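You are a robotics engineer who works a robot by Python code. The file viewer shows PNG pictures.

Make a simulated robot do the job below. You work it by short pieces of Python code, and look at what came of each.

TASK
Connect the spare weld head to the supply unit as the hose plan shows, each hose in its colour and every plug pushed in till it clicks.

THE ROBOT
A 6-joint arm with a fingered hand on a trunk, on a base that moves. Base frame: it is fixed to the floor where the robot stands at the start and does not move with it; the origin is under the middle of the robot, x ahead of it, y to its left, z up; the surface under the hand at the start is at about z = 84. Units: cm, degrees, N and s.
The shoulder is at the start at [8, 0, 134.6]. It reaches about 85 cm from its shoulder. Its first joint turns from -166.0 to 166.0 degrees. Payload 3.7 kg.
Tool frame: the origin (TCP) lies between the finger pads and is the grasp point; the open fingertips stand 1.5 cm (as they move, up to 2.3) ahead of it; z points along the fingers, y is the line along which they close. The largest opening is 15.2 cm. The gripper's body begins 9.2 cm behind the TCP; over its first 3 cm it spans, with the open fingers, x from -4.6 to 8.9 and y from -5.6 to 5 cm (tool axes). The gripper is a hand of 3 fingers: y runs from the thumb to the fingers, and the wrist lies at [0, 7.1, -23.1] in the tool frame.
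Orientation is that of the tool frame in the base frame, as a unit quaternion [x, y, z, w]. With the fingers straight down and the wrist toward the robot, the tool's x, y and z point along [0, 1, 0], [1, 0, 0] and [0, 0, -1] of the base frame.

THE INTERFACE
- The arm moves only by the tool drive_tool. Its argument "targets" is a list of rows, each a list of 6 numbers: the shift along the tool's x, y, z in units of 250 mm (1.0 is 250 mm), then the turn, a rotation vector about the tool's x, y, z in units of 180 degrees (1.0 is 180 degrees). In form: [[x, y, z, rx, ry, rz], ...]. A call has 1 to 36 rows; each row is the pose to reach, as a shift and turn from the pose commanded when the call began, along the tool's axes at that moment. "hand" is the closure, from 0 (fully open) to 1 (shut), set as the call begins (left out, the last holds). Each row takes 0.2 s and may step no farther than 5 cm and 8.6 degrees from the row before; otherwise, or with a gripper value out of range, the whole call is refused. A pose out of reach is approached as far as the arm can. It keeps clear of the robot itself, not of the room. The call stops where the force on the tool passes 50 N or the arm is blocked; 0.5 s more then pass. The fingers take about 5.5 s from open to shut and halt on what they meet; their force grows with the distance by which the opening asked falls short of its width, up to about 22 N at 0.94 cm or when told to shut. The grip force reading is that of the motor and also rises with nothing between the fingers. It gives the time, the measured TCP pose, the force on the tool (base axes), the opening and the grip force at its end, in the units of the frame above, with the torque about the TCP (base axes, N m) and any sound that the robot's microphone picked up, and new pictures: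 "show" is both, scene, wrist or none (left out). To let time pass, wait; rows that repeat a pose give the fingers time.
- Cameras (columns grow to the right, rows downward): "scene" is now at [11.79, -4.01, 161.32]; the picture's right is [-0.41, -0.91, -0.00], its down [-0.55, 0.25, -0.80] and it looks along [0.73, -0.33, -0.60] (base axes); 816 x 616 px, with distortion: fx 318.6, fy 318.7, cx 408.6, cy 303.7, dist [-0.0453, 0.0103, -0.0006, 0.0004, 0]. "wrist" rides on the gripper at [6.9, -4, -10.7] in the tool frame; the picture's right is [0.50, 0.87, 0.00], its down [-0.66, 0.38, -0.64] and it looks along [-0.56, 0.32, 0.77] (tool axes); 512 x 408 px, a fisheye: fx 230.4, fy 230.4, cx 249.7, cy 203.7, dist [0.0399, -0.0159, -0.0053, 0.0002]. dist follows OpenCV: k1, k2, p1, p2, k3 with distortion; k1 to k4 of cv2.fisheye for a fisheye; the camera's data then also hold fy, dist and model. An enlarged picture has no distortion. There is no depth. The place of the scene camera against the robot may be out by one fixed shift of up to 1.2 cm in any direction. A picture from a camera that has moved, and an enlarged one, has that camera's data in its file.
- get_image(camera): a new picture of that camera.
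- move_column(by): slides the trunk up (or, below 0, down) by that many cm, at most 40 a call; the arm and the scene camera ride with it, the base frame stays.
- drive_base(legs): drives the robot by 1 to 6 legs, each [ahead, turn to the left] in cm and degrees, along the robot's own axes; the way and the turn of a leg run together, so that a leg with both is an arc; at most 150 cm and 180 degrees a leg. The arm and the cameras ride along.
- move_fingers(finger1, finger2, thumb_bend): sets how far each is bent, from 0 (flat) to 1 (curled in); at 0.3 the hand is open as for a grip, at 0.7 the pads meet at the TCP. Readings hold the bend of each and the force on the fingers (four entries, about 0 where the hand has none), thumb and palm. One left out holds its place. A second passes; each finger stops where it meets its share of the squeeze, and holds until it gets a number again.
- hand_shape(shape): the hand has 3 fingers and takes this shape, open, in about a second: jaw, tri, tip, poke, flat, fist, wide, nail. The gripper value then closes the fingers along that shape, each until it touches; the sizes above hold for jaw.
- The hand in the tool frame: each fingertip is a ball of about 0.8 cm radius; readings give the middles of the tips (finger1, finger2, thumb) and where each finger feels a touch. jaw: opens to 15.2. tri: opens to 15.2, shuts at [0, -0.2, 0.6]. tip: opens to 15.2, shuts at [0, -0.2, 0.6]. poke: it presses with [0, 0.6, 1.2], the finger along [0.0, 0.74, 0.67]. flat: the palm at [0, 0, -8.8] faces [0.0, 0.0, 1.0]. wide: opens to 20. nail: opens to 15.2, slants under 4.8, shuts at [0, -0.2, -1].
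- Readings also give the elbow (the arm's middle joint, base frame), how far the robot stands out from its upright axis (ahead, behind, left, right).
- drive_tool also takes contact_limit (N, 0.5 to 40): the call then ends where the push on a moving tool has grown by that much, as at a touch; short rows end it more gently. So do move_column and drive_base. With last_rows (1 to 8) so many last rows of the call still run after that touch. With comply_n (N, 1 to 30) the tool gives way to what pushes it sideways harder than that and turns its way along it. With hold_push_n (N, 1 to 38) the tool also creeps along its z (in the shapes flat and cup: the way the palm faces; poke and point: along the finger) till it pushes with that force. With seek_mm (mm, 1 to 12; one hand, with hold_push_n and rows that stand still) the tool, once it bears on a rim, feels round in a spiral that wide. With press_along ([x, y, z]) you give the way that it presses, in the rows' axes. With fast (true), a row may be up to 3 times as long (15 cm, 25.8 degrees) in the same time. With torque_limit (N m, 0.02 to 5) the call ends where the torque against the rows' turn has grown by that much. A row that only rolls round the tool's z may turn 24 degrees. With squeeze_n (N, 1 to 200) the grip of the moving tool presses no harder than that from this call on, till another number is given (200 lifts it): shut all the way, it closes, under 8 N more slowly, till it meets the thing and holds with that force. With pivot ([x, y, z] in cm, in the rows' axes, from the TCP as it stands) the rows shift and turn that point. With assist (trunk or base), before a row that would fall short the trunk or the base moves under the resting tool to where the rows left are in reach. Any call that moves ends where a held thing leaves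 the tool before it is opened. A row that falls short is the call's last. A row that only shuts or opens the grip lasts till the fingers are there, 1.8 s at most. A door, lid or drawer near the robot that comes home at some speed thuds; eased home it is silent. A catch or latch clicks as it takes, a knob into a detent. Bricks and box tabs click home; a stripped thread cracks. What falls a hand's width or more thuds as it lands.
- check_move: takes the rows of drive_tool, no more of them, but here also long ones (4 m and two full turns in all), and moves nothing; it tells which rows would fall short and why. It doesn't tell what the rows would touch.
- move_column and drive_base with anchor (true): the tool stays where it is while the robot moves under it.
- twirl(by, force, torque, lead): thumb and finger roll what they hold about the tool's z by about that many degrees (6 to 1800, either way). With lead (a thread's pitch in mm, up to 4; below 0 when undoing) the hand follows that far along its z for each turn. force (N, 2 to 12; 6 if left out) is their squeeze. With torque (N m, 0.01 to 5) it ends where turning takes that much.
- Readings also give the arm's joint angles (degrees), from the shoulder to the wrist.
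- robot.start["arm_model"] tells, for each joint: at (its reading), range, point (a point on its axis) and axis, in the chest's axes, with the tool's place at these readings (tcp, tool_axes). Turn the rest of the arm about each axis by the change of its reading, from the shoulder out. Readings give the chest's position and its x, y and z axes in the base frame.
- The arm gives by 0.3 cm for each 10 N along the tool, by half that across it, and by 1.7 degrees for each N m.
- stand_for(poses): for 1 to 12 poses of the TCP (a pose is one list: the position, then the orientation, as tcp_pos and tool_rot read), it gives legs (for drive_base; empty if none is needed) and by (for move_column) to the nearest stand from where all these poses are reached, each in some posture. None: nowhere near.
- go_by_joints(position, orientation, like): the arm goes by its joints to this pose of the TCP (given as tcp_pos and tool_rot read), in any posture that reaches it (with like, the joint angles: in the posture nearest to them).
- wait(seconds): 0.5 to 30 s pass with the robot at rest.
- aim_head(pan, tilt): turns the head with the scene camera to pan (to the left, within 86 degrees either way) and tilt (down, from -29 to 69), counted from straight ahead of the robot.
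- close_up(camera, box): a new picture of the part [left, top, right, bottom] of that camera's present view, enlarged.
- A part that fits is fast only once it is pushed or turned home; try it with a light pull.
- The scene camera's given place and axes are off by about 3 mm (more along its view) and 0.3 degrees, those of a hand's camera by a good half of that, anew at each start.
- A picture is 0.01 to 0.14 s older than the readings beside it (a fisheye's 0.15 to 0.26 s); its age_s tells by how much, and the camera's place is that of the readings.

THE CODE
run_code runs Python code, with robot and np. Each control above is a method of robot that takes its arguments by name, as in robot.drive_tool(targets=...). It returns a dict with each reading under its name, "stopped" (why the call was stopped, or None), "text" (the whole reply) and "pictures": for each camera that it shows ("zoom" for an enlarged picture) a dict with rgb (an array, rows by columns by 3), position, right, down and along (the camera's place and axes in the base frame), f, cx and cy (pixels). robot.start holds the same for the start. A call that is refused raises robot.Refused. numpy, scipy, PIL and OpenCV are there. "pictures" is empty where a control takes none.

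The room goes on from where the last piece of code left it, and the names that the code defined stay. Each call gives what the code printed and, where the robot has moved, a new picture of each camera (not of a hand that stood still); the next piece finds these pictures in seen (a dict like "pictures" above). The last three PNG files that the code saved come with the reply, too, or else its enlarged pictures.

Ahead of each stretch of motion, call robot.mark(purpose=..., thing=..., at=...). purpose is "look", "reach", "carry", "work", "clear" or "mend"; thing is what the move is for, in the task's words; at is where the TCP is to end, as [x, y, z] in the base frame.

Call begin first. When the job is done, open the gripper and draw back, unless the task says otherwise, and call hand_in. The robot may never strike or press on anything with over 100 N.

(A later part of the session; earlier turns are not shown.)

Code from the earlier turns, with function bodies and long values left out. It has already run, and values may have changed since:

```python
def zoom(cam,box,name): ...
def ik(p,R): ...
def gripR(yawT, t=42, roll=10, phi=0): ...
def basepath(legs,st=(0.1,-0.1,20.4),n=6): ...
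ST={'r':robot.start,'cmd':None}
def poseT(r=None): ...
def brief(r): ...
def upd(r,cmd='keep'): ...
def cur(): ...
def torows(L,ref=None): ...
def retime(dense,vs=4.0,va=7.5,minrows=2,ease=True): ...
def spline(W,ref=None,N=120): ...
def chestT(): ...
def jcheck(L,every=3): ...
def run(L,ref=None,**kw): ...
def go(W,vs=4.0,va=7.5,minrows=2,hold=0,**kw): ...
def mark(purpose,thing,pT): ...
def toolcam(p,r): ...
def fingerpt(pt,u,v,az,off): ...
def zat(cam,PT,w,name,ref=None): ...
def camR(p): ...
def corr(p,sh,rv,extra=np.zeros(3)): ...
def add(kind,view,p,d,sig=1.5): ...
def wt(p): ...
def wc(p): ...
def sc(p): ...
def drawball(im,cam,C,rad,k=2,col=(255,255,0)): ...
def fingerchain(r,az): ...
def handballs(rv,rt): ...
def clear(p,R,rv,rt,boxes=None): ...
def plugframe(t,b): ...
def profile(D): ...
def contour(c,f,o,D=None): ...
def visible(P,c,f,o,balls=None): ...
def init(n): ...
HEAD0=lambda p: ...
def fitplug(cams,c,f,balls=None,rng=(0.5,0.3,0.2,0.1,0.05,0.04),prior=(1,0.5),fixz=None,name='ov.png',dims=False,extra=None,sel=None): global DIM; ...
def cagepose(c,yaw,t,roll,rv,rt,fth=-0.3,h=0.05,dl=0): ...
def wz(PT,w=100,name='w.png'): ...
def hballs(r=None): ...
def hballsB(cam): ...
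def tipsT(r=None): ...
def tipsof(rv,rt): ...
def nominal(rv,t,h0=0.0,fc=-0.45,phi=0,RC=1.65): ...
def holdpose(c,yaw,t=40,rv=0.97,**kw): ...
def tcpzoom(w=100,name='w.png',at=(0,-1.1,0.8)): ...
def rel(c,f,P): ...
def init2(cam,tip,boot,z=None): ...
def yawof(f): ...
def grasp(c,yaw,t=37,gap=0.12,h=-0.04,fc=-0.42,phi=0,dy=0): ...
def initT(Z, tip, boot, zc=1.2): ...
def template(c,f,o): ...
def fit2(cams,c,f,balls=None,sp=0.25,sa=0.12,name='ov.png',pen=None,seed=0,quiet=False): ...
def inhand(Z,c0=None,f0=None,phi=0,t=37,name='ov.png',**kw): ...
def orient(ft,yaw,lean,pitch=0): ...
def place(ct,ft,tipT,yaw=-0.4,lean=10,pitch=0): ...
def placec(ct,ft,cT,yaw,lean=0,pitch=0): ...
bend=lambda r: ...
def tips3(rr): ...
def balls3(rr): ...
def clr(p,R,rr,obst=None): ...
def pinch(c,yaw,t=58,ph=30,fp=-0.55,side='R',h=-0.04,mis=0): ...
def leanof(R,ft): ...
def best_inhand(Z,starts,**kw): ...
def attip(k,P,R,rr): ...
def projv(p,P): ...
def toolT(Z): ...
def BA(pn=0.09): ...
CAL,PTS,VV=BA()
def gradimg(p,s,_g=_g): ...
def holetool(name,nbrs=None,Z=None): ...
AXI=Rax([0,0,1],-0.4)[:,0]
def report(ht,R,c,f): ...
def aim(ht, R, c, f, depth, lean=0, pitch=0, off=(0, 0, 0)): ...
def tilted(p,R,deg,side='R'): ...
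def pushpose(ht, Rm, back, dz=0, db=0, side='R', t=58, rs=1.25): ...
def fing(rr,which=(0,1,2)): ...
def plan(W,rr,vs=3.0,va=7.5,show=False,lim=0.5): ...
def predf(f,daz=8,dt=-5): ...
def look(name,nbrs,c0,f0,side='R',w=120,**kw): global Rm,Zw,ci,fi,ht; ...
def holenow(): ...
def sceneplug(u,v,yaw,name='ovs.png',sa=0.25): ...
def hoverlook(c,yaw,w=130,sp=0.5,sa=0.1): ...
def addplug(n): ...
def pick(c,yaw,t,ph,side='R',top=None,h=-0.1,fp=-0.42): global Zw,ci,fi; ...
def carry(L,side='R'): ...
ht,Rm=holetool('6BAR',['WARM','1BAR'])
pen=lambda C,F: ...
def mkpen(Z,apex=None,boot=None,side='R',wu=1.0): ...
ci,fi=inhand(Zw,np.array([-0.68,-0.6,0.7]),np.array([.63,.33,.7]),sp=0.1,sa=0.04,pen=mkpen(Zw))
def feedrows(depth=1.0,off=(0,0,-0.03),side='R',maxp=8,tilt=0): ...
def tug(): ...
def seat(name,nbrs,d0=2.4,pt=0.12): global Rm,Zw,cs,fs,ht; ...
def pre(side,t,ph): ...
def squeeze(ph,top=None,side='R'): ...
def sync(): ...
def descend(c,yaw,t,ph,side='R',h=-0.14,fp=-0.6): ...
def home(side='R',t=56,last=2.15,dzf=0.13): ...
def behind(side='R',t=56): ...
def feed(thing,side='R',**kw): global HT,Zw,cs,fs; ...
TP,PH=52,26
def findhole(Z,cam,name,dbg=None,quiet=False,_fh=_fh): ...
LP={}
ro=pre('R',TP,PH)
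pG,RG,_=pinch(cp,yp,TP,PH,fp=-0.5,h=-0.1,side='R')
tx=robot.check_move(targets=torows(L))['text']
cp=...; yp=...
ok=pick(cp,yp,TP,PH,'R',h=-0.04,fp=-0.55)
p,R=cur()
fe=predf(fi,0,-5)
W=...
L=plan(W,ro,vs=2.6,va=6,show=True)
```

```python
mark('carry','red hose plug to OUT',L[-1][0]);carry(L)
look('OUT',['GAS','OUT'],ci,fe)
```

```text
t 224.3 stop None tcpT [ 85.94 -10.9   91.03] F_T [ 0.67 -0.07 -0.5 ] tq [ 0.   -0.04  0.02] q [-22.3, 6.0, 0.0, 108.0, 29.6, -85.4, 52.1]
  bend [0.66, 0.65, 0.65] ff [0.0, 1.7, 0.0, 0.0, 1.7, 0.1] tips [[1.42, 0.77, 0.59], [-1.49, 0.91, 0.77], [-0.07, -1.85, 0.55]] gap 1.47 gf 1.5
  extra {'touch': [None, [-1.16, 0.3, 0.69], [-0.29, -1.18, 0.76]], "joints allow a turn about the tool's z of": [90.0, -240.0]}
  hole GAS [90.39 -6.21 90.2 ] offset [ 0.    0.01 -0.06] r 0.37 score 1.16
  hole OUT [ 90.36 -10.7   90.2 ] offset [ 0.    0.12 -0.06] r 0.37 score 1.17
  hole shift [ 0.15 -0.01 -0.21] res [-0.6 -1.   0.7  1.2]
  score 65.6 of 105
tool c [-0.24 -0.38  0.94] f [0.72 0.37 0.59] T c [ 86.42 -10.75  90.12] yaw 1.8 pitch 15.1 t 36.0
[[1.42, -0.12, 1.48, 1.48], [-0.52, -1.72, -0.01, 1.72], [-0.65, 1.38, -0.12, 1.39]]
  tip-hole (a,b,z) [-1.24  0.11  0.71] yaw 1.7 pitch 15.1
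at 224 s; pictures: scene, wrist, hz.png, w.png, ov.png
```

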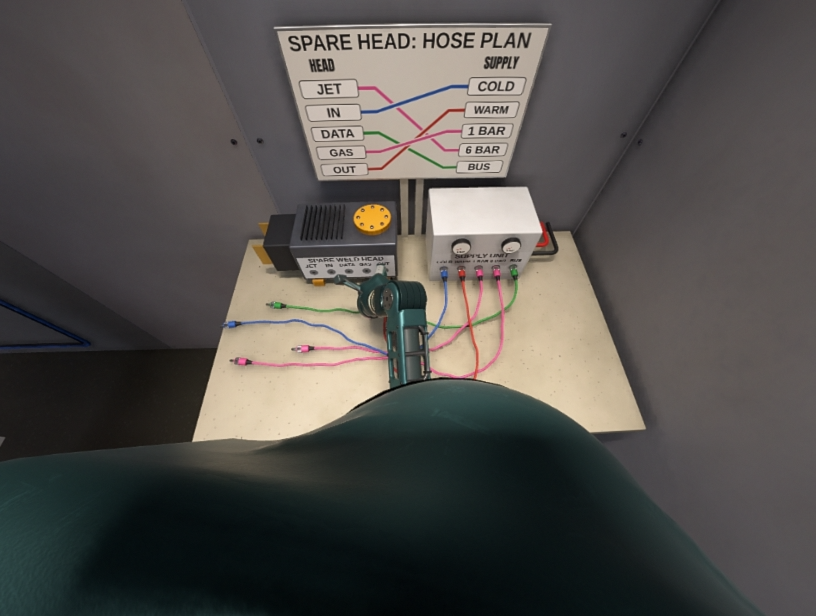

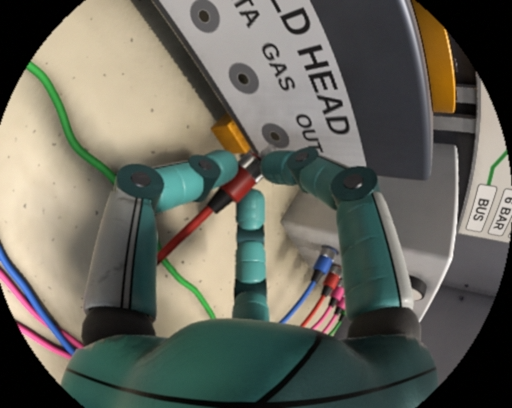

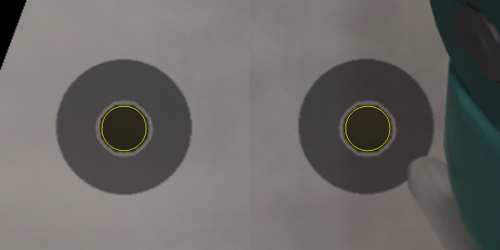

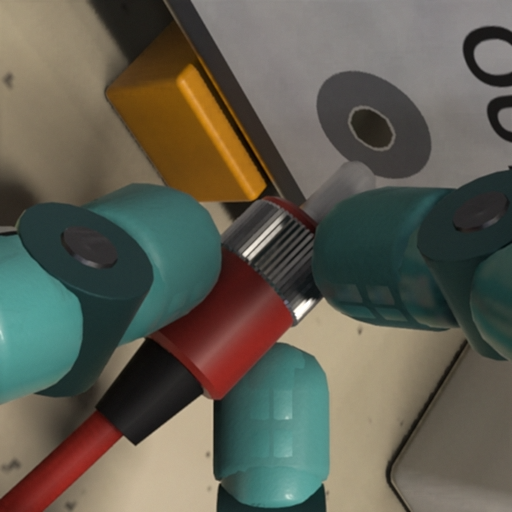

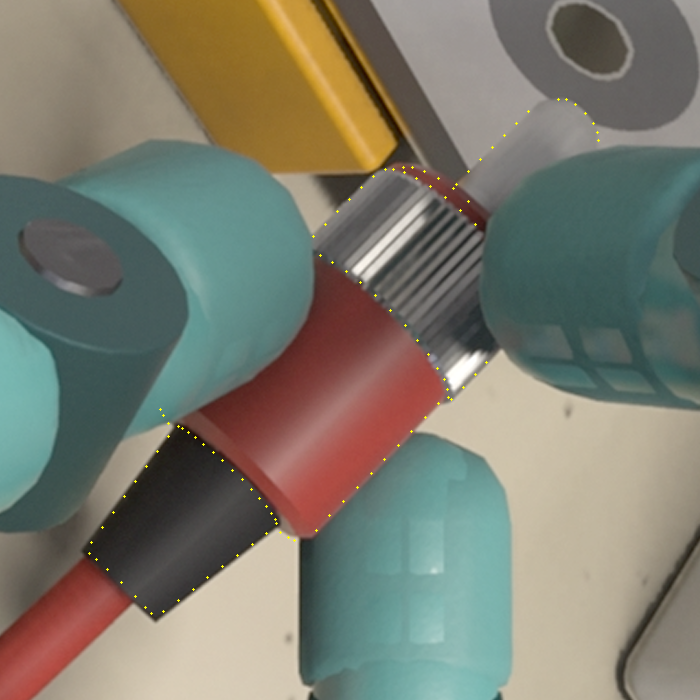

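```python
mark('work','red hose plug into OUT',cur()[0])
r=fing([1.12,1.1,1.74])
look('OUT',['DATA','GAS','OUT'],ci,predf(fi,-3,9))
```

```text
t 225.3 stop None tcpT [ 86.08 -10.9   91.01] F_T [ 0.4   0.36 -0.8 ] tq [ 0.01 -0.01 -0.02] q [-22.3, 6.2, 0.0, 107.9, 29.6, -85.3, 52.1]
  bend [0.67, 0.65, 0.66] ff [0.9, 3.6, 0.0, 0.1, 4.0, 0.1] tips [[1.1, 0.62, 0.7], [-1.37, 0.78, 0.82], [0.03, -1.79, 0.71]] gap 1.1 gf 4.4
  extra {'mean force': [0.09, 0.08, -0.32], 'touch': [[0.74, 0.62, 1.4], [-1.11, 0.33, 0.72], [-0.29, -1.21, 0.75]]}
  hole DATA [90.42 -1.65 90.13] offset [ 0.   -0.02 -0.13] r 0.38 score 1.17
  hole GAS [90.39 -6.28 90.14] offset [ 0.   -0.06 -0.12] r 0.38 score 1.17
  hole OUT [ 90.36 -10.93  90.13] offset [ 0.   -0.11 -0.12] r 0.38 score 1.18
  hole shift [-0.09 -0.04 -0.03] res [ 0.2 -0.2 -0.   0.4 -0.1 -0.3]
  score 66.3 of 105
tool c [-0.24 -0.48  0.98] f [0.67 0.35 0.65] T c [ 86.57 -10.67  90.04] yaw 1.3 pitch 10.4 t 40.8
[[1.1, -0.24, 1.34, 1.37], [-0.43, -1.64, -0.01, 1.64], [-0.45, 1.28, -0.15, 1.29]]
  tip-hole (a,b,z) [-0.89  0.2   0.38] yaw 1.2 pitch 10.3
at 225 s; pictures: scene, wrist, hz.png, w.png, ov.png
```

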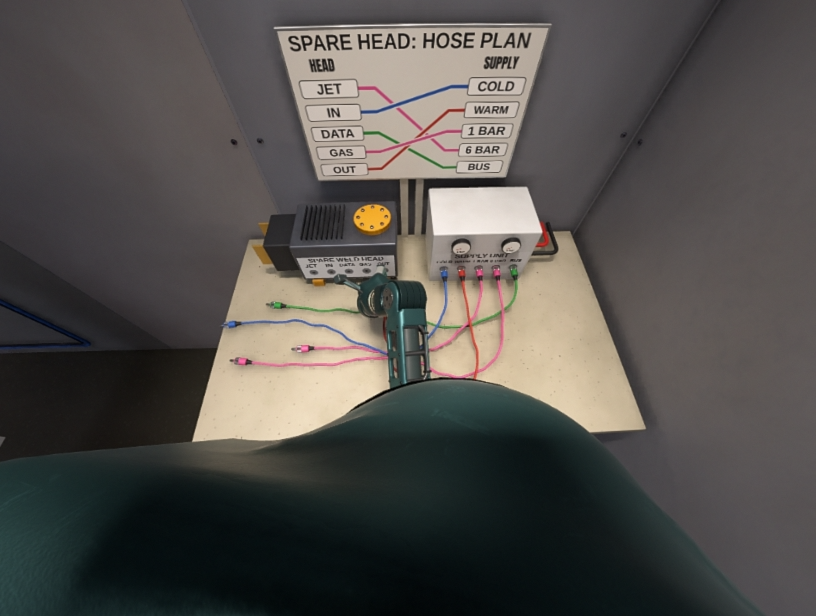

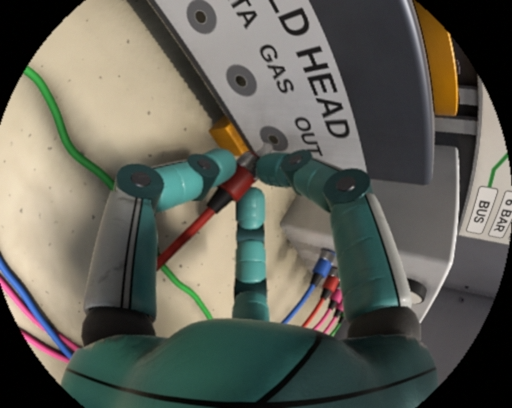

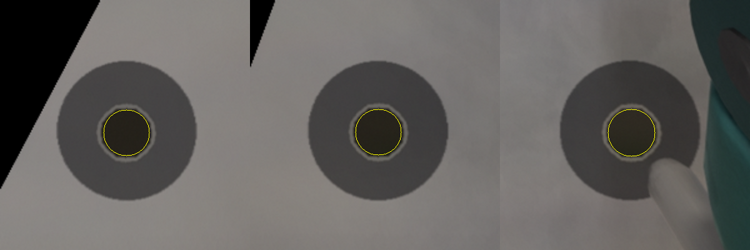

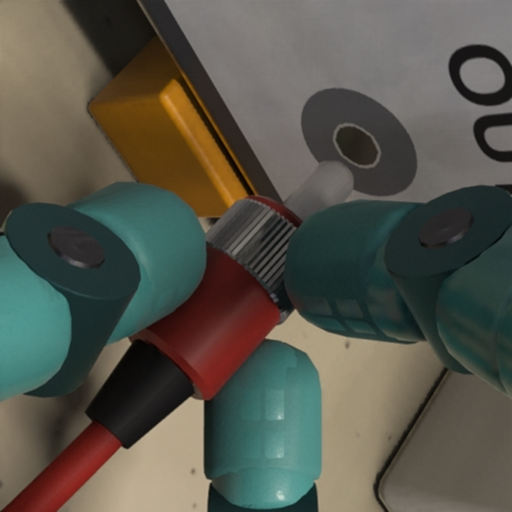

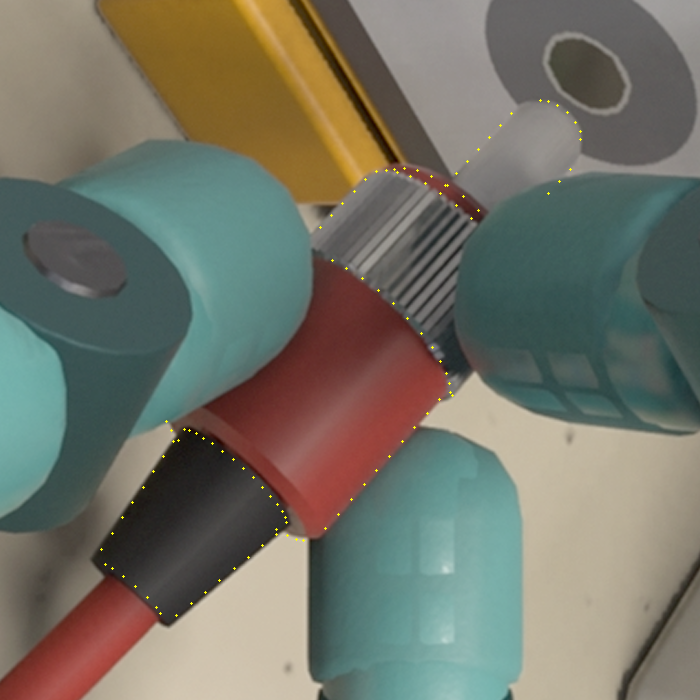

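```python
rr=np.linalg.norm(np.array(ST['r']['fingertips'])[:,:2],axis=1)
kw=dict(depth=0.98,off=(0,0,0),tilt=5,maxp=5)
Lf=feedrows(**kw);C_=[clr(p,R,rr) for p,R in Lf];print([c[1] for c in C_])
if min(c[1] for c in C_)>0.1:
    ok=feed('red hose plug into OUT',**kw);print(ok)
```

```text
[2.03, 1.63, 1.43, 1.28, 1.13, 0.97, 0.81, 0.65, 0.62, 0.6, 0.57, 0.42, 0.42]
t 228.1 stop None tcpT [ 87.48 -11.01  91.28] F_T [-4.28  0.33  0.2 ] tq [-0.03 -0.    0.01] q [-22.8, 9.0, 0.0, 104.9, 28.7, -84.7, 54.0]
  bend [0.68, 0.65, 0.66] ff [0.0, 3.6, 0.1, 0.0, 4.1, 0.1] tips [[1.09, 0.63, 0.75], [-1.37, 0.78, 0.82], [-0.04, -1.72, 0.75]] gap 1.0 gf 4.1
  extra {'touch': [None, [-1.13, 0.31, 0.62], [-0.36, -1.18, 0.7]], "joints allow a turn about the tool's z of": [90.0, -240.0]}
  score 59.8 of 102
tool c [-0.5  -0.54  0.93] f [0.61 0.26 0.75] T c [ 87.77 -10.87  90.14] yaw 1.3 pitch 2.0 t 48.4
[[1.14, -0.22, 1.61, 1.62], [-0.26, -1.56, 0.09, 1.56], [-0.16, 1.27, -0.09, 1.27]]
  tip-hole (a,b,z) [0.51 0.02 0.02] yaw 1.5 pitch 2.1
True
at 228 s; pictures: scene, wrist, w0.png, ov0.png
```

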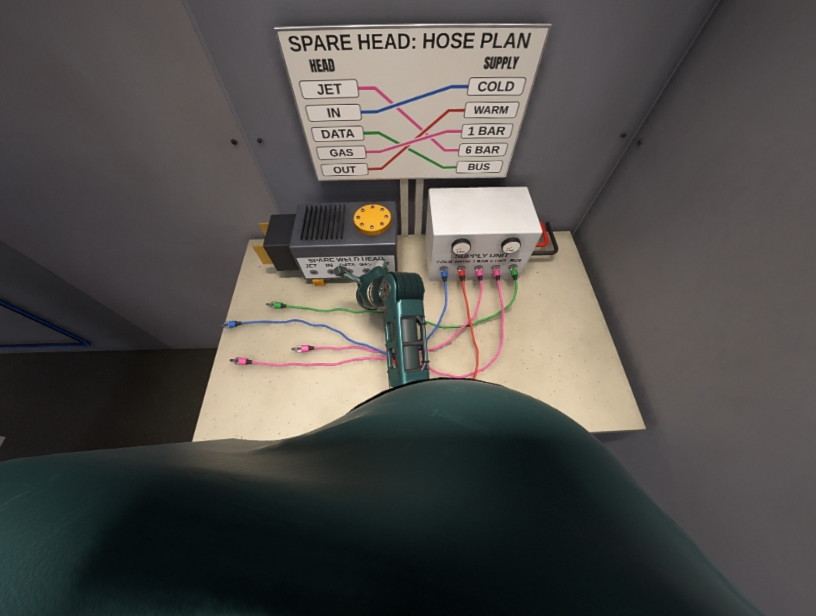

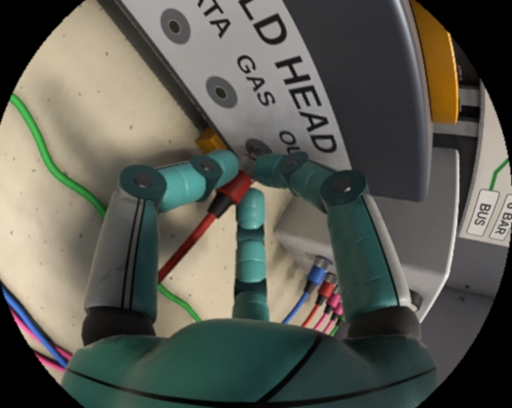

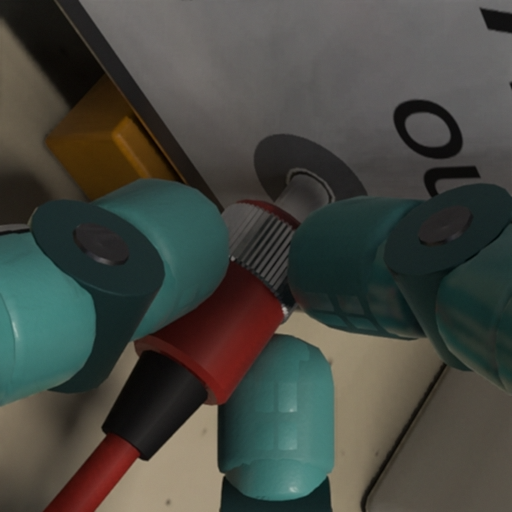

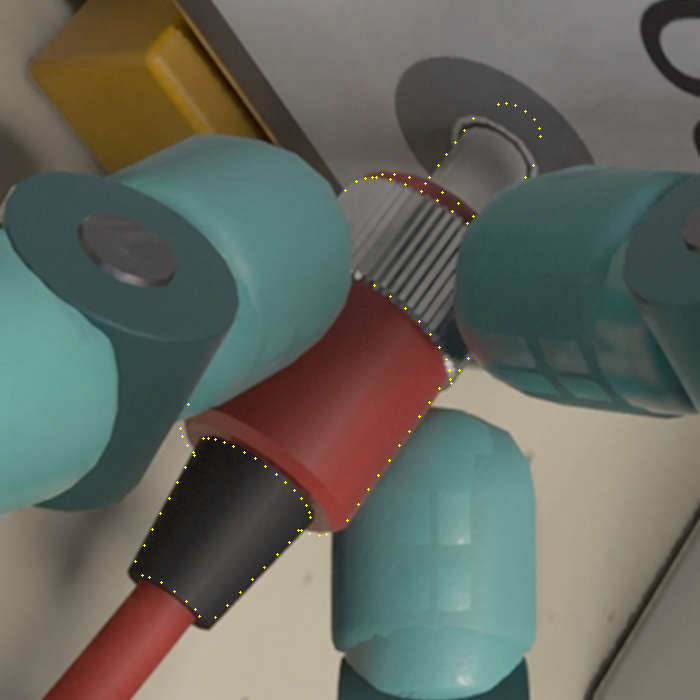

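```python
r=behind();ST['busy']='OUT'
e=seat('OUT',['DATA','GAS','OUT'],pt=0.05)
if e[0]>0.3 and np.hypot(e[1],e[2])<0.2 and ST['score']>55:
    r=home();print('SNAP' if 'snap' in r['text'] else 'no sound')
```

```text
t 229.3 stop None tcpT [ 87.73 -11.09  91.18] F_T [ 0.42 -0.27  0.8 ] tq [-0.    0.04 -0.01] q [-22.8, 9.2, 0.0, 104.7, 28.7, -84.6, 53.9]
  bend [0.65, 0.63, 0.63] ff [0.0, 0.1, 0.0, 0.0, 0.1, 0.0] tips [[1.51, 0.94, 0.75], [-1.91, 1.1, 0.61], [-0.02, -2.22, 0.55]] gap 1.91 gf 0.1
  extra {'mean force': [-0.81, 0.29, -0.2]}
t 230.8 stop None tcpT [ 85.38 -10.86  90.36] F_T [ 0.48 -0.14  0.1 ] tq [0.03 0.01 0.  ] q [-20.4, 1.9, 0.0, 108.2, 34.5, -78.6, 45.8]
  bend [0.65, 0.63, 0.63] ff [0.0, 0.0, 0.0, 0.0, 0.0, 0.1] tips [[1.51, 0.94, 0.75], [-1.91, 1.1, 0.61], [-0.02, -2.22, 0.55]] gap 1.92 gf 0.0
  extra {"joints allow a turn about the tool's z of": [90.0, -250.0]}
  hole DATA [90.42 -1.65 90.18] offset [ 0.   -0.03 -0.08] r 0.37 score 1.15
  hole GAS [90.39 -6.23 90.19] offset [ 0.   -0.01 -0.06] r 0.37 score 1.15
  ring OUT [ 90.36 -10.79  90.19] offset [ 0.    0.03 -0.07] r 1.1 score 0.54
  hole shift [ 0.06 -0.02 -0.12] res [ 0.3 -0.3 -0.4 -0.2  0.2  0.5]
  score 71.6 of 120
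tool c [0.77 0.45 2.47] f [0.57 0.3  0.76] T c [ 87.93 -10.88  89.73] yaw 0.9 pitch 6.7 t 49.5
[[-0.74, -0.04, 1.79, 1.79], [-2.76, -1.84, -0.31, 1.87], [-2.73, 1.98, -0.29, 2.0]]
  tip-hole (a,b,z) [0.46 0.01 0.03] yaw 0.7 pitch 6.7
  boot [-4.86 -0.06 -0.6 ]
t 232.0 stop None tcpT [ 85.34 -10.84  90.35] F_T [ 0.01 -0.32 -0.6 ] tq [-0.02  0.02  0.  ] q [-20.4, 1.9, 0.0, 108.2, 34.4, -78.7, 45.9]
  bend [0.65, 0.67, 0.68] ff [0.0, 1.0, 0.0, 0.1, 1.1, 0.0] tips [[1.51, 0.94, 0.75], [-1.14, 0.73, 0.66], [-0.04, -1.29, 0.74]] gap 1.14 gf 1.5
  extra {'mean force': [-0.09, -0.08, 0.02], 'touch': [None, [-0.89, 0.02, 0.96], [-0.55, -0.87, 0.86]]}
t 235.5 stop None tcpT [ 87.75 -10.78  91.53] F_T [-3.81 -1.52  5.8 ] tq [-0.    0.09 -0.02] q [-20.3, 6.6, 0.0, 104.4, 34.5, -79.7, 46.1]
  bend [0.65, 0.67, 0.68] ff [0.0, 4.0, 0.0, 0.1, 4.3, 0.0] tips [[1.51, 0.94, 0.75], [-1.14, 0.73, 0.66], [0.04, -1.45, 0.67]] gap 1.19 gf 3.9
  extra {'touch': [None, [-1.28, 0.25, 1.3], [-0.5, -1.08, 0.94]], "joints allow a turn about the tool's z of": [100.0, -250.0]}
no sound
at 235 s; pictures: scene, wrist, ov.png, w0.png, w1.png
```

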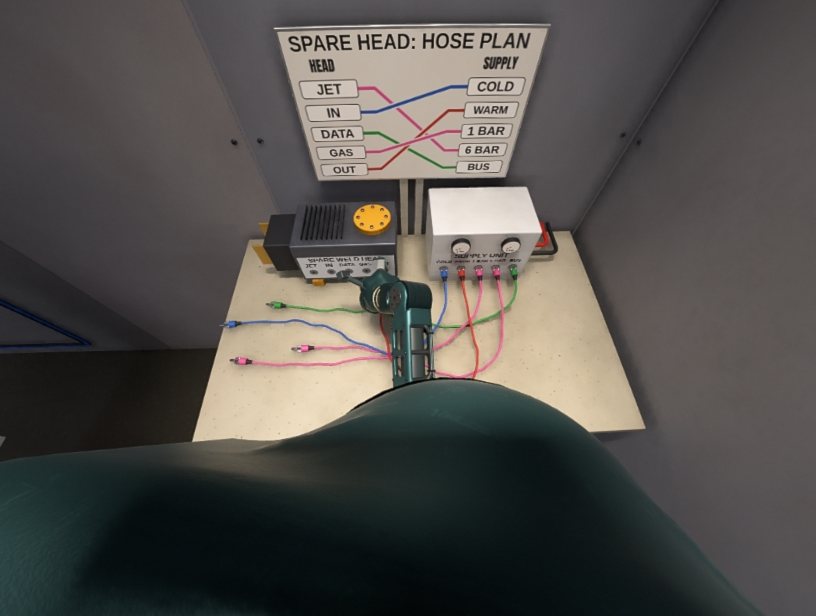

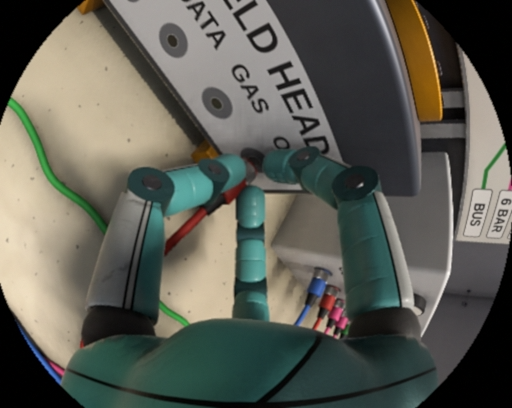

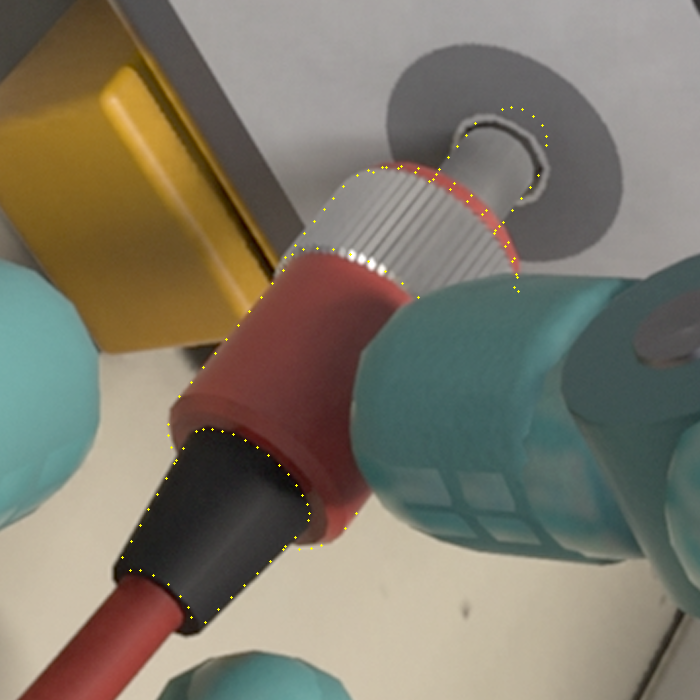

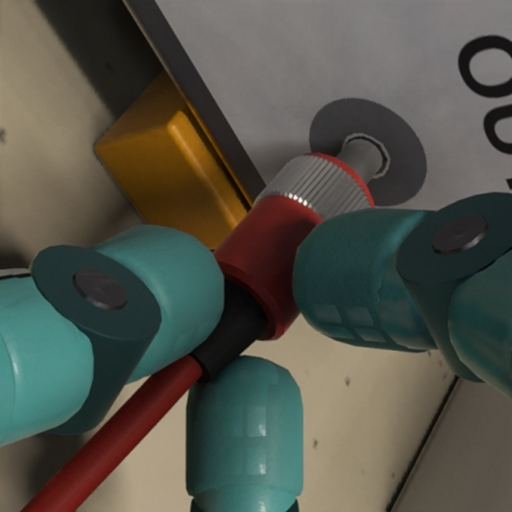

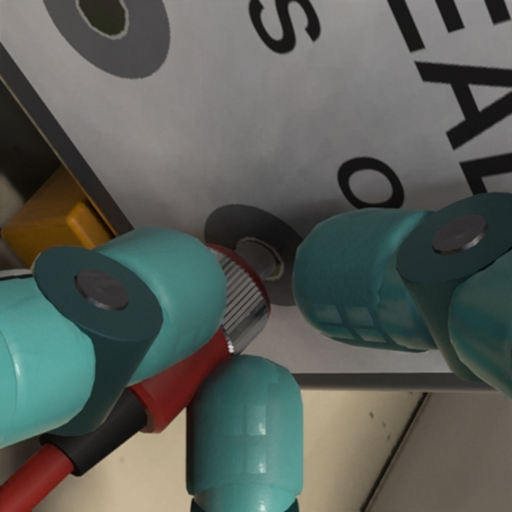

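```python
e=seat('OUT',['DATA','GAS','OUT'],pt=0.25)
```

```text
hole DATA [90.42 -1.75 90.15] offset [ 0.   -0.13 -0.1 ] r 0.37 score 1.16
  hole GAS [90.39 -6.31 90.17] offset [ 0.   -0.09 -0.09] r 0.37 score 1.17
  ring OUT [ 90.36 -10.87  90.18] offset [ 0.   -0.05 -0.08] r 1.1 score 0.3
  hole shift [ 0.07 -0.1  -0.16] res [ 0.2 -0.8  0.2  0.1 -0.3  0.5]
  score 47.7 of 102
tool c [-0.92 -0.67  1.21] f [0.53 0.4  0.75] T c [ 88.13 -10.65  89.92] yaw -4.7 pitch 7.6 t 48.4
[[1.59, -0.09, 2.48, 2.48], [0.03, -1.34, 0.72, 1.52], [-0.2, 1.13, 0.7, 1.33]]
  tip-hole (a,b,z) [ 0.77 -0.04  0.07] yaw -4.7 pitch 7.6
at 235 s; pictures: hz.png, w.png, ov.png
```

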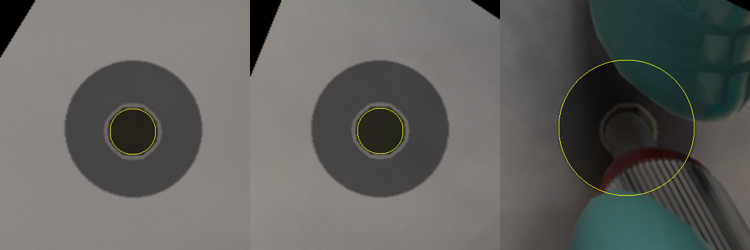

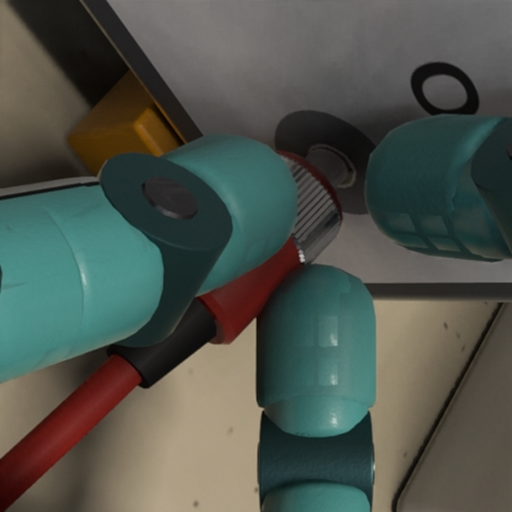

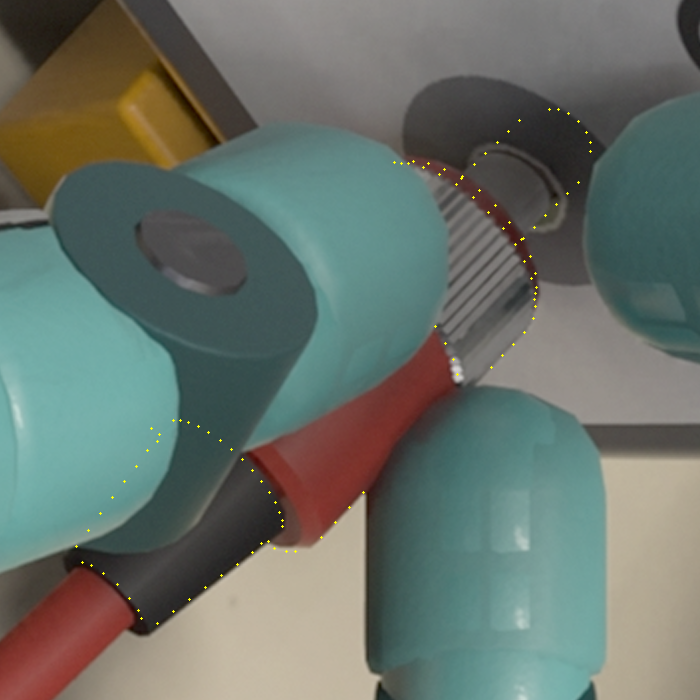

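```python
def touchup(side='R'):
    r=ST['r'];T=np.array(r['fingertips']);R=poseT()[1];out=[]
    for k in (1,2):
        if r['touch'][k] is not None: out.append(R@(np.array(r['touch'][k])-T[k]))
    print('  touch offsets',np.round(out,2).tolist());return float(np.mean([o[2] for o in out])) if out else None
h,R=holenow();PP=pushpose(h,R,4.6,dz=-0.72,db=0.1,t=56)
mark('mend','red hose plug into OUT',PP[0])
fing([1.75,2.1,2.1]);p0,R0=cur()
r=go([(p0-1.4*AXI+[0,0,-0.25],R0),PP],vs=0.8,va=5,hold=1)
e=seat('OUT',['DATA','GAS','OUT'],pt=0.12,d0=2.2)
print(Rm@(cs-2.42*fs-ht),(np.array(ST['r']['fingertips'])-ht)@Rm.T)
```

```text
t 236.6 stop None tcpT [ 88.12 -10.68  91.29] F_T [ 0.19 -0.78 -0.1 ] tq [-0.    0.04  0.04] q [-20.3, 6.7, 0.0, 103.8, 34.6, -79.4, 45.9]
  bend [0.65, 0.64, 0.63] ff [0.0, 0.0, 0.0, 0.1, 0.0, 0.0] tips [[1.51, 0.94, 0.75], [-1.72, 0.98, 0.72], [-0.04, -2.2, 0.63]] gap 1.91 gf 0.1
  extra {'mean force': [-1.46, -0.31, 2.35]}
t 238.2 stop None tcpT [ 85.43 -10.76  90.23] F_T [ 0.13 -0.06  0.1 ] tq [-0.   -0.02  0.01] q [-20.6, 2.2, 0.0, 107.5, 34.3, -78.2, 45.9]
  bend [0.65, 0.63, 0.64] ff [0.0, 0.0, 0.0, 0.0, 0.0, 0.0] tips [[1.51, 0.94, 0.75], [-1.75, 1.09, 0.67], [-0.01, -2.16, 0.56]] gap 1.87 gf 0.0
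  extra {"joints allow a turn about the tool's z of": [90.0, -250.0]}
  hole DATA [90.42 -1.68 89.97] offset [ 0.   -0.06 -0.29] r 0.38 score 1.16
  hole GAS [90.39 -6.31 89.96] offset [ 0.   -0.09 -0.3 ] r 0.38 score 1.17
  ring OUT [ 90.36 -10.97  89.93] offset [ 0.   -0.15 -0.32] r 1.12 score 0.43
  hole shift [-0.12 -0.07 -0.21] res [-0.8  0.1  0.   0.3  0.9 -0.6]
  score 68.3 of 116
tool c [0.96 0.46 2.44] f [0.53 0.37 0.76] T c [ 88.04 -10.71  89.75] yaw -4.1 pitch 6.0 t 49.9
[[-0.82, -0.2, 1.63, 1.64], [-2.54, -2.05, -0.44, 2.09], [-2.92, 1.62, -0.43, 1.68]]
  tip-hole (a,b,z) [ 0.75 -0.01  0.05] yaw -4.0 pitch 6.1
[-4.56  0.36 -0.52] [[-3.17  0.07  1.27]
 [-4.79 -1.67 -0.97]
 [-4.9   2.01 -1.  ]]
at 238 s; pictures: scene, wrist, hz.png, w.png, ov.png
```

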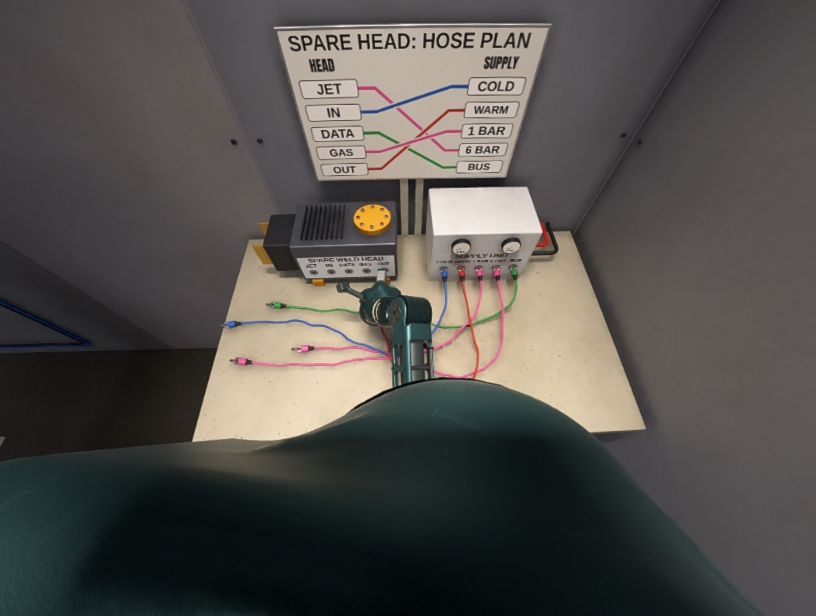

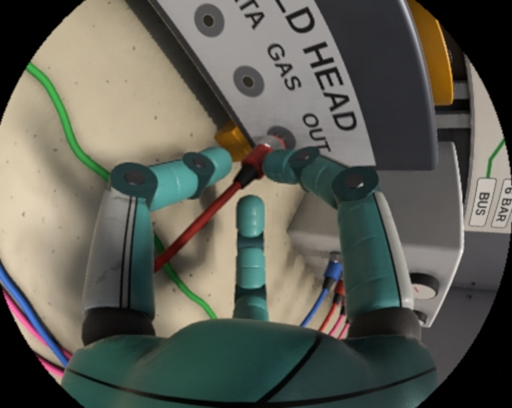

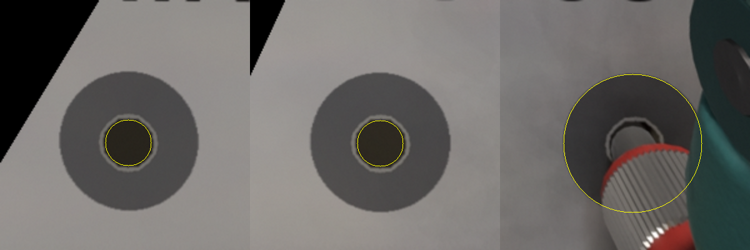

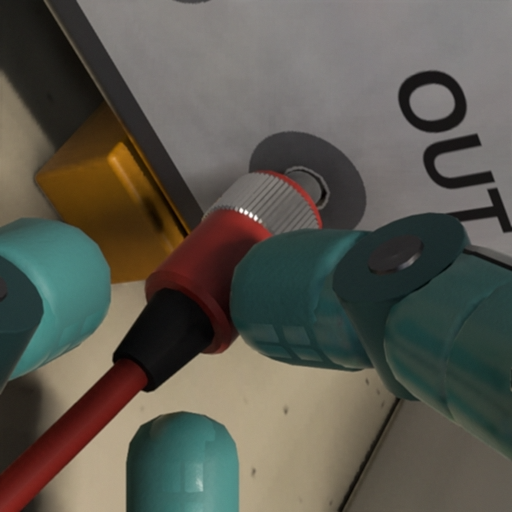

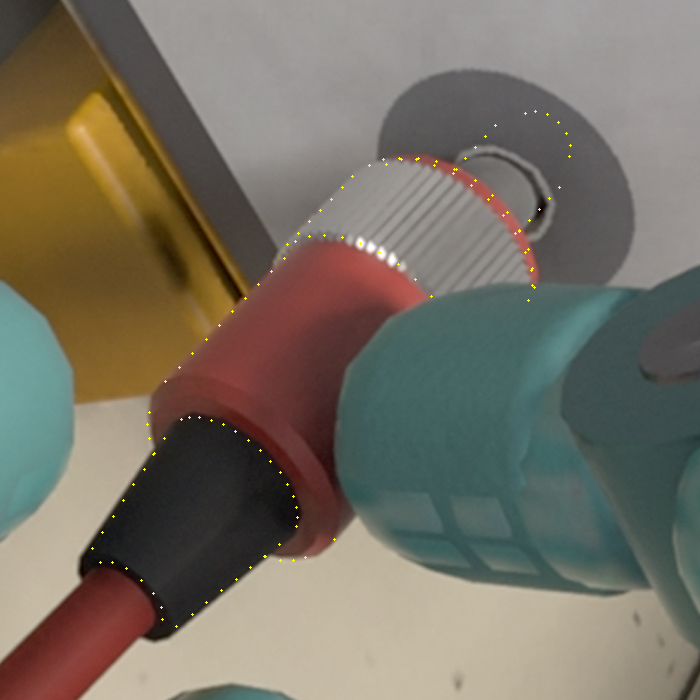

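```python
r=fing([0.95]*3,which=(1,2));u=touchup()
e=seat('OUT',['DATA','GAS','OUT'],pt=0.1,d0=2.2)
print(Rm@(cs-2.42*fs-ht),(np.array(ST['r']['fingertips'])-ht)@Rm.T)
```

```text
t 239.5 stop None tcpT [ 85.38 -10.73  90.23] F_T [0.12 0.26 0.  ] tq [ 0.02 -0.02  0.  ] q [-20.6, 2.2, 0.0, 107.5, 34.3, -78.3, 46.0]
  bend [0.65, 0.66, 0.7] ff [0.2, 1.8, 0.1, 0.0, 2.7, 0.0] tips [[1.51, 0.94, 0.75], [-1.2, 0.69, 0.79], [-0.05, -1.05, 0.72]] gap 0.96 gf 2.1
  extra {'mean force': [-0.3, 0.09, -0.2], 'touch': [None, [-0.73, 0.28, 0.77], [-0.13, -0.39, 0.6]]}
  touch offsets [[0.1, 0.59, 0.18], [0.04, -0.61, 0.28]]
  hole DATA [90.42 -1.62 90.01] offset [ 0.    0.01 -0.25] r 0.38 score 1.16
  hole GAS [90.39 -6.28 90.03] offset [ 0.   -0.06 -0.23] r 0.38 score 1.16
  ring OUT [ 90.36 -10.93  90.03] offset [ 0.   -0.12 -0.23] r 1.12 score 0.46
  hole shift [-0.15 -0.03 -0.11] res [ 0.6 -0.3  0.   0.  -0.3 -0. ]
  score 51.5 of 99
tool c [1.06 0.7  2.45] f [0.56 0.3  0.77] T c [ 88.12 -10.83  89.91] yaw 0.7 pitch 5.8 t 50.3
[[-0.98, 0.04, 1.48, 1.48], [-2.55, -1.07, -0.44, 1.16], [-2.48, 1.01, -0.3, 1.06]]
  tip-hole (a,b,z) [0.86 0.04 0.09] yaw 0.5 pitch 5.8
[-4.47 -0.01 -0.45] [[-3.19  0.04  1.17]
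 [-4.55 -1.08 -0.91]
 [-4.52  1.   -0.76]]
at 239 s; pictures: scene, wrist, hz.png, w.png, ov.png
```

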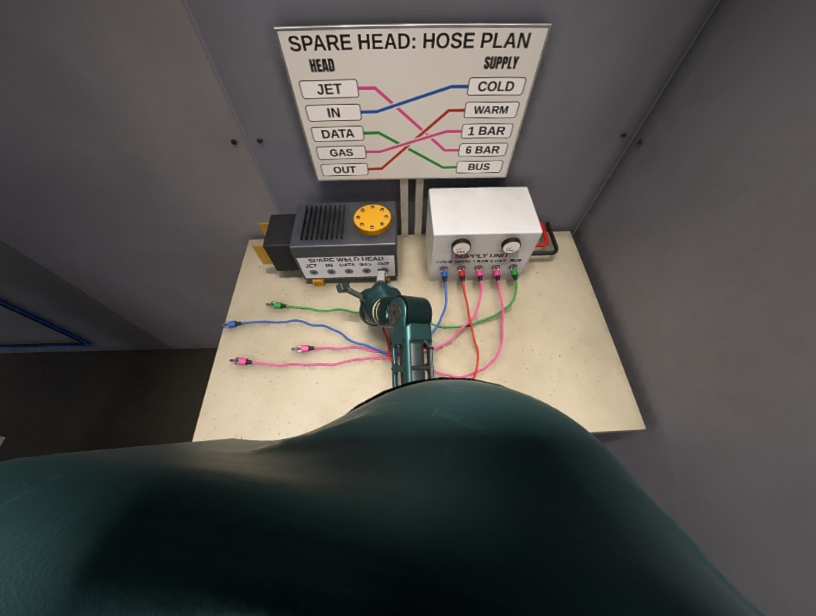

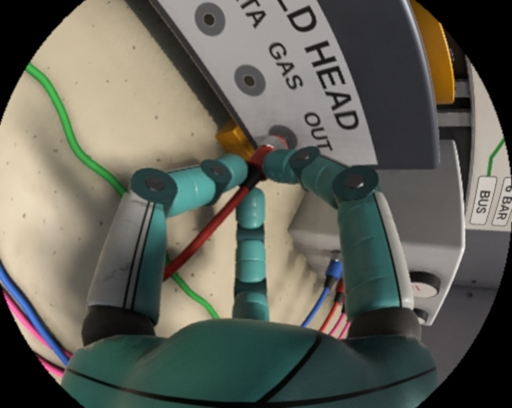

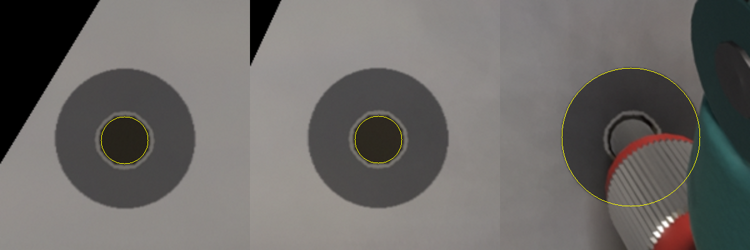

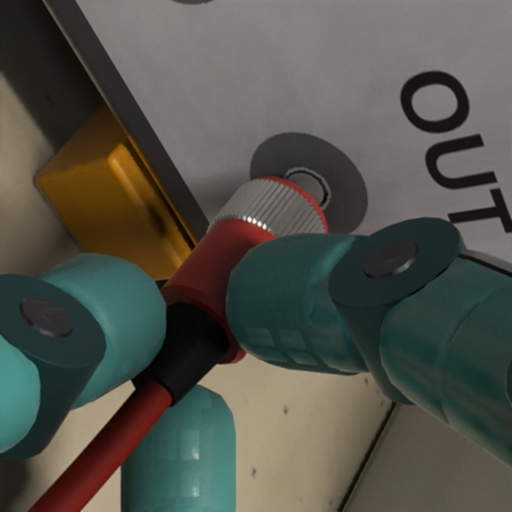

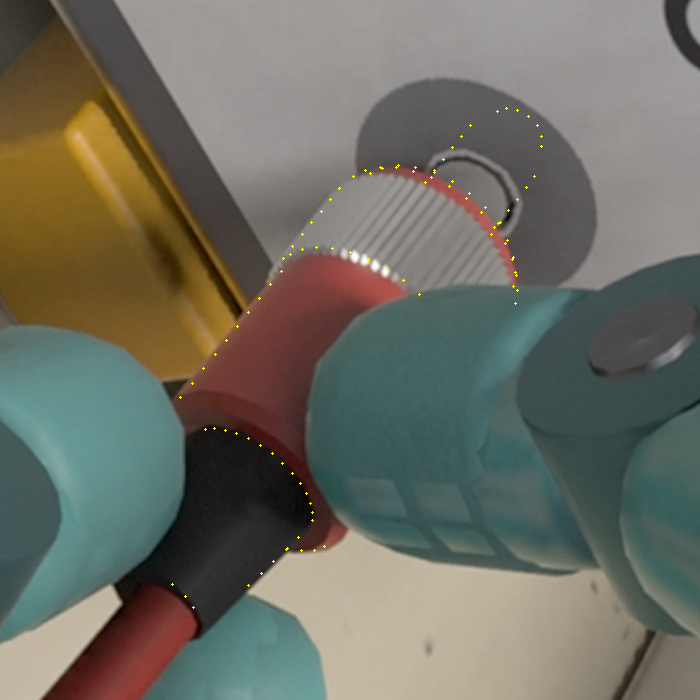

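```python
def shove(zf=0.0,yf=0.03,last=2.15):
    T=(np.array(ST['r']['fingertips'])-ht)@Rm.T;m=(T[1]+T[2])/2;p0,R0=cur();n=max(2,int(np.ceil(abs(zf-m[2])/0.25)))
    P=lambda a,s:(p0+AXI*(a-m[0])+np.array([0,(yf-m[1])*s,(zf-m[2])*s]),R0)
    L=[P(m[0]+0.35*k/n,k/n) for k in range(1,n+1)];a0=m[0]+0.35
    L+=[P(a,1) for a in np.linspace(a0,-last,int((-last-a0)/0.22)+2)[1:]];L+=[L[-1]]
    r=run(L,contact_limit=30);tcpzoom(120,at=(0.3,0.1,2.2),name='w1.png')
    if r['stopped']: sync()
    print('SNAP' if 'snap' in r['text'] else 'no sound');return r
mark('work','red hose plug into OUT',cur()[0]+[1.6,0,0.7])
r=shove(zf=-0.08)
```

```text
t 242.8 stop None tcpT [ 86.76 -10.73  90.81] F_T [-19.97  -1.67  -2.2 ] tq [ 0.    0.22 -0.12] q [-20.8, 5.6, 0.0, 104.9, 33.9, -79.7, 47.5]
  bend [0.65, 0.65, 0.69] ff [0.0, 15.0, 0.0, 0.0, 4.7, 0.1] tips [[1.51, 0.94, 0.75], [-1.32, 0.85, 0.79], [-0.03, -1.11, 0.64]] gap 1.0 gf 9.8
  extra {'touch': [None, [-0.9, 0.64, 1.16], [-0.04, -0.63, 1.13]], "joints allow a turn about the tool's z of": [100.0, -250.0], 'heard': 'snap'}
SNAP
at 243 s; pictures: scene, wrist, w1.png
```

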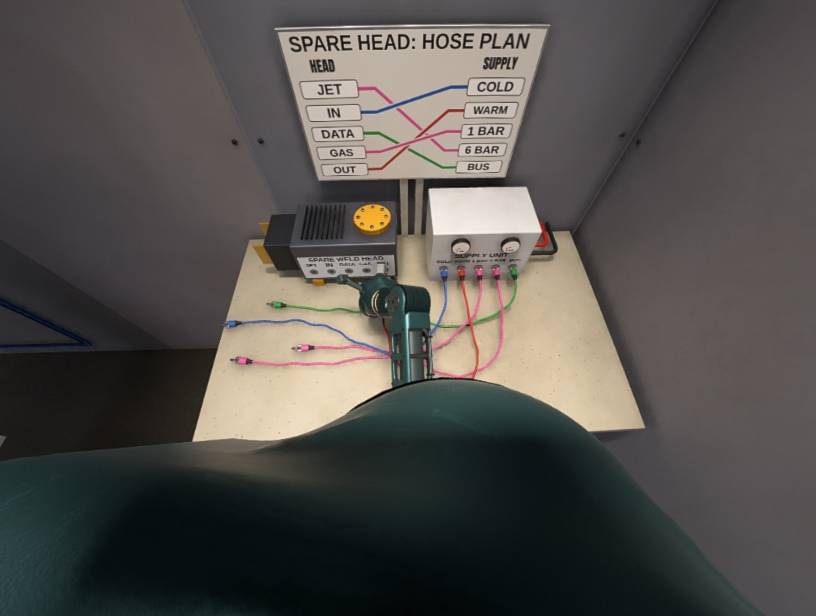

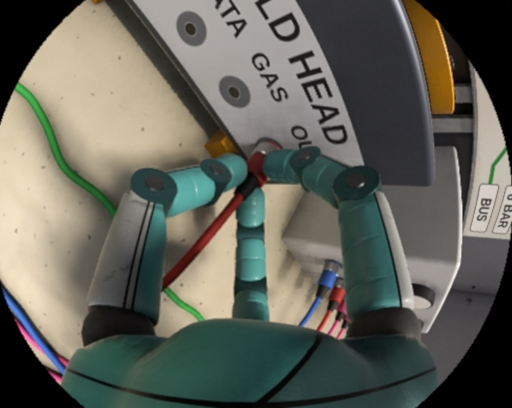

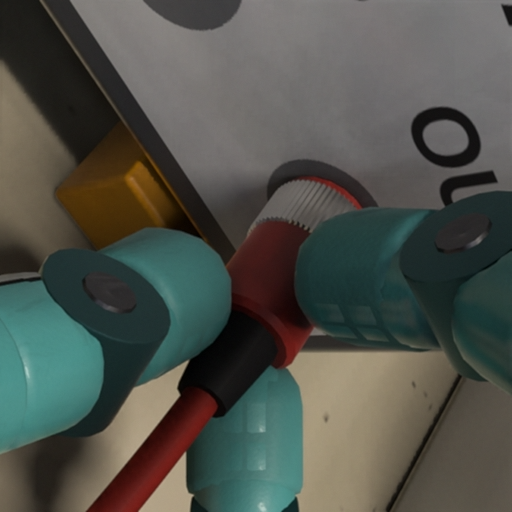

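```python
r=tug()
if r['stopped']: sync()
addplug('OUT');ST['busy']=None
cp,yp=sceneplug(240,361,83)
ro=pre('R',TP,PH);pG,RG,_=pinch(cp,yp,TP,PH,fp=-0.5,h=-0.1,side='R');p,R=cur()
W=[(p+[-1.6,0,2.8],R),([78,1,95],gripR(22,t=55,roll=0,phi=29)),([70.5,18,93],gripR(66,t=53,roll=0,phi=27)),(pG+[0,0,3.5],RG),(pG+[0,0,1.6],RG)]
L=plan(W,ro,vs=4,lim=0.2);print(ST['ok'])
print(robot.check_move(targets=torows(L))['text'])
```

```text
t 244.0 stop None tcpT [ 86.32 -10.69  91.09] F_T [ 0.46 -0.36 -0.5 ] tq [-0.01  0.01 -0.02] q [-20.8, 3.7, 0.0, 107.4, 34.1, -79.3, 46.9]
  bend [0.65, 0.65, 0.68] ff [0.0, 1.3, 0.0, 0.1, 0.8, 0.1] tips [[1.51, 0.94, 0.75], [-1.47, 0.81, 0.91], [-0.02, -0.88, 0.54]] gap 0.9 gf 1.1
  extra {'touch': [None, [-0.91, 0.27, 0.86], [-0.54, -0.52, 0.78]], "joints allow a turn about the tool's z of": [100.0, -250.0]}
  score 98.6 of 142
[68.58 24.11 84.97] 83.08475477590336
rows 15 box ['bootOUT', 0.48, 29] row 0 table 1.46 q4 122.0 q5 34.0 49.0 q6 -108.0 -82.0 q7 7.0 51.0 D 52.4 elbow 100 dq 10.0
True
every row is in reach
fingertips at the last pose, as now bent (base frame): [[73.5, -0.4, 88.4], [73.9, -2.3, 86.2], [72.0, -1.3, 86.9]]
at 244 s; pictures: scene, wrist, w2.png, s.png, ovs.png
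```

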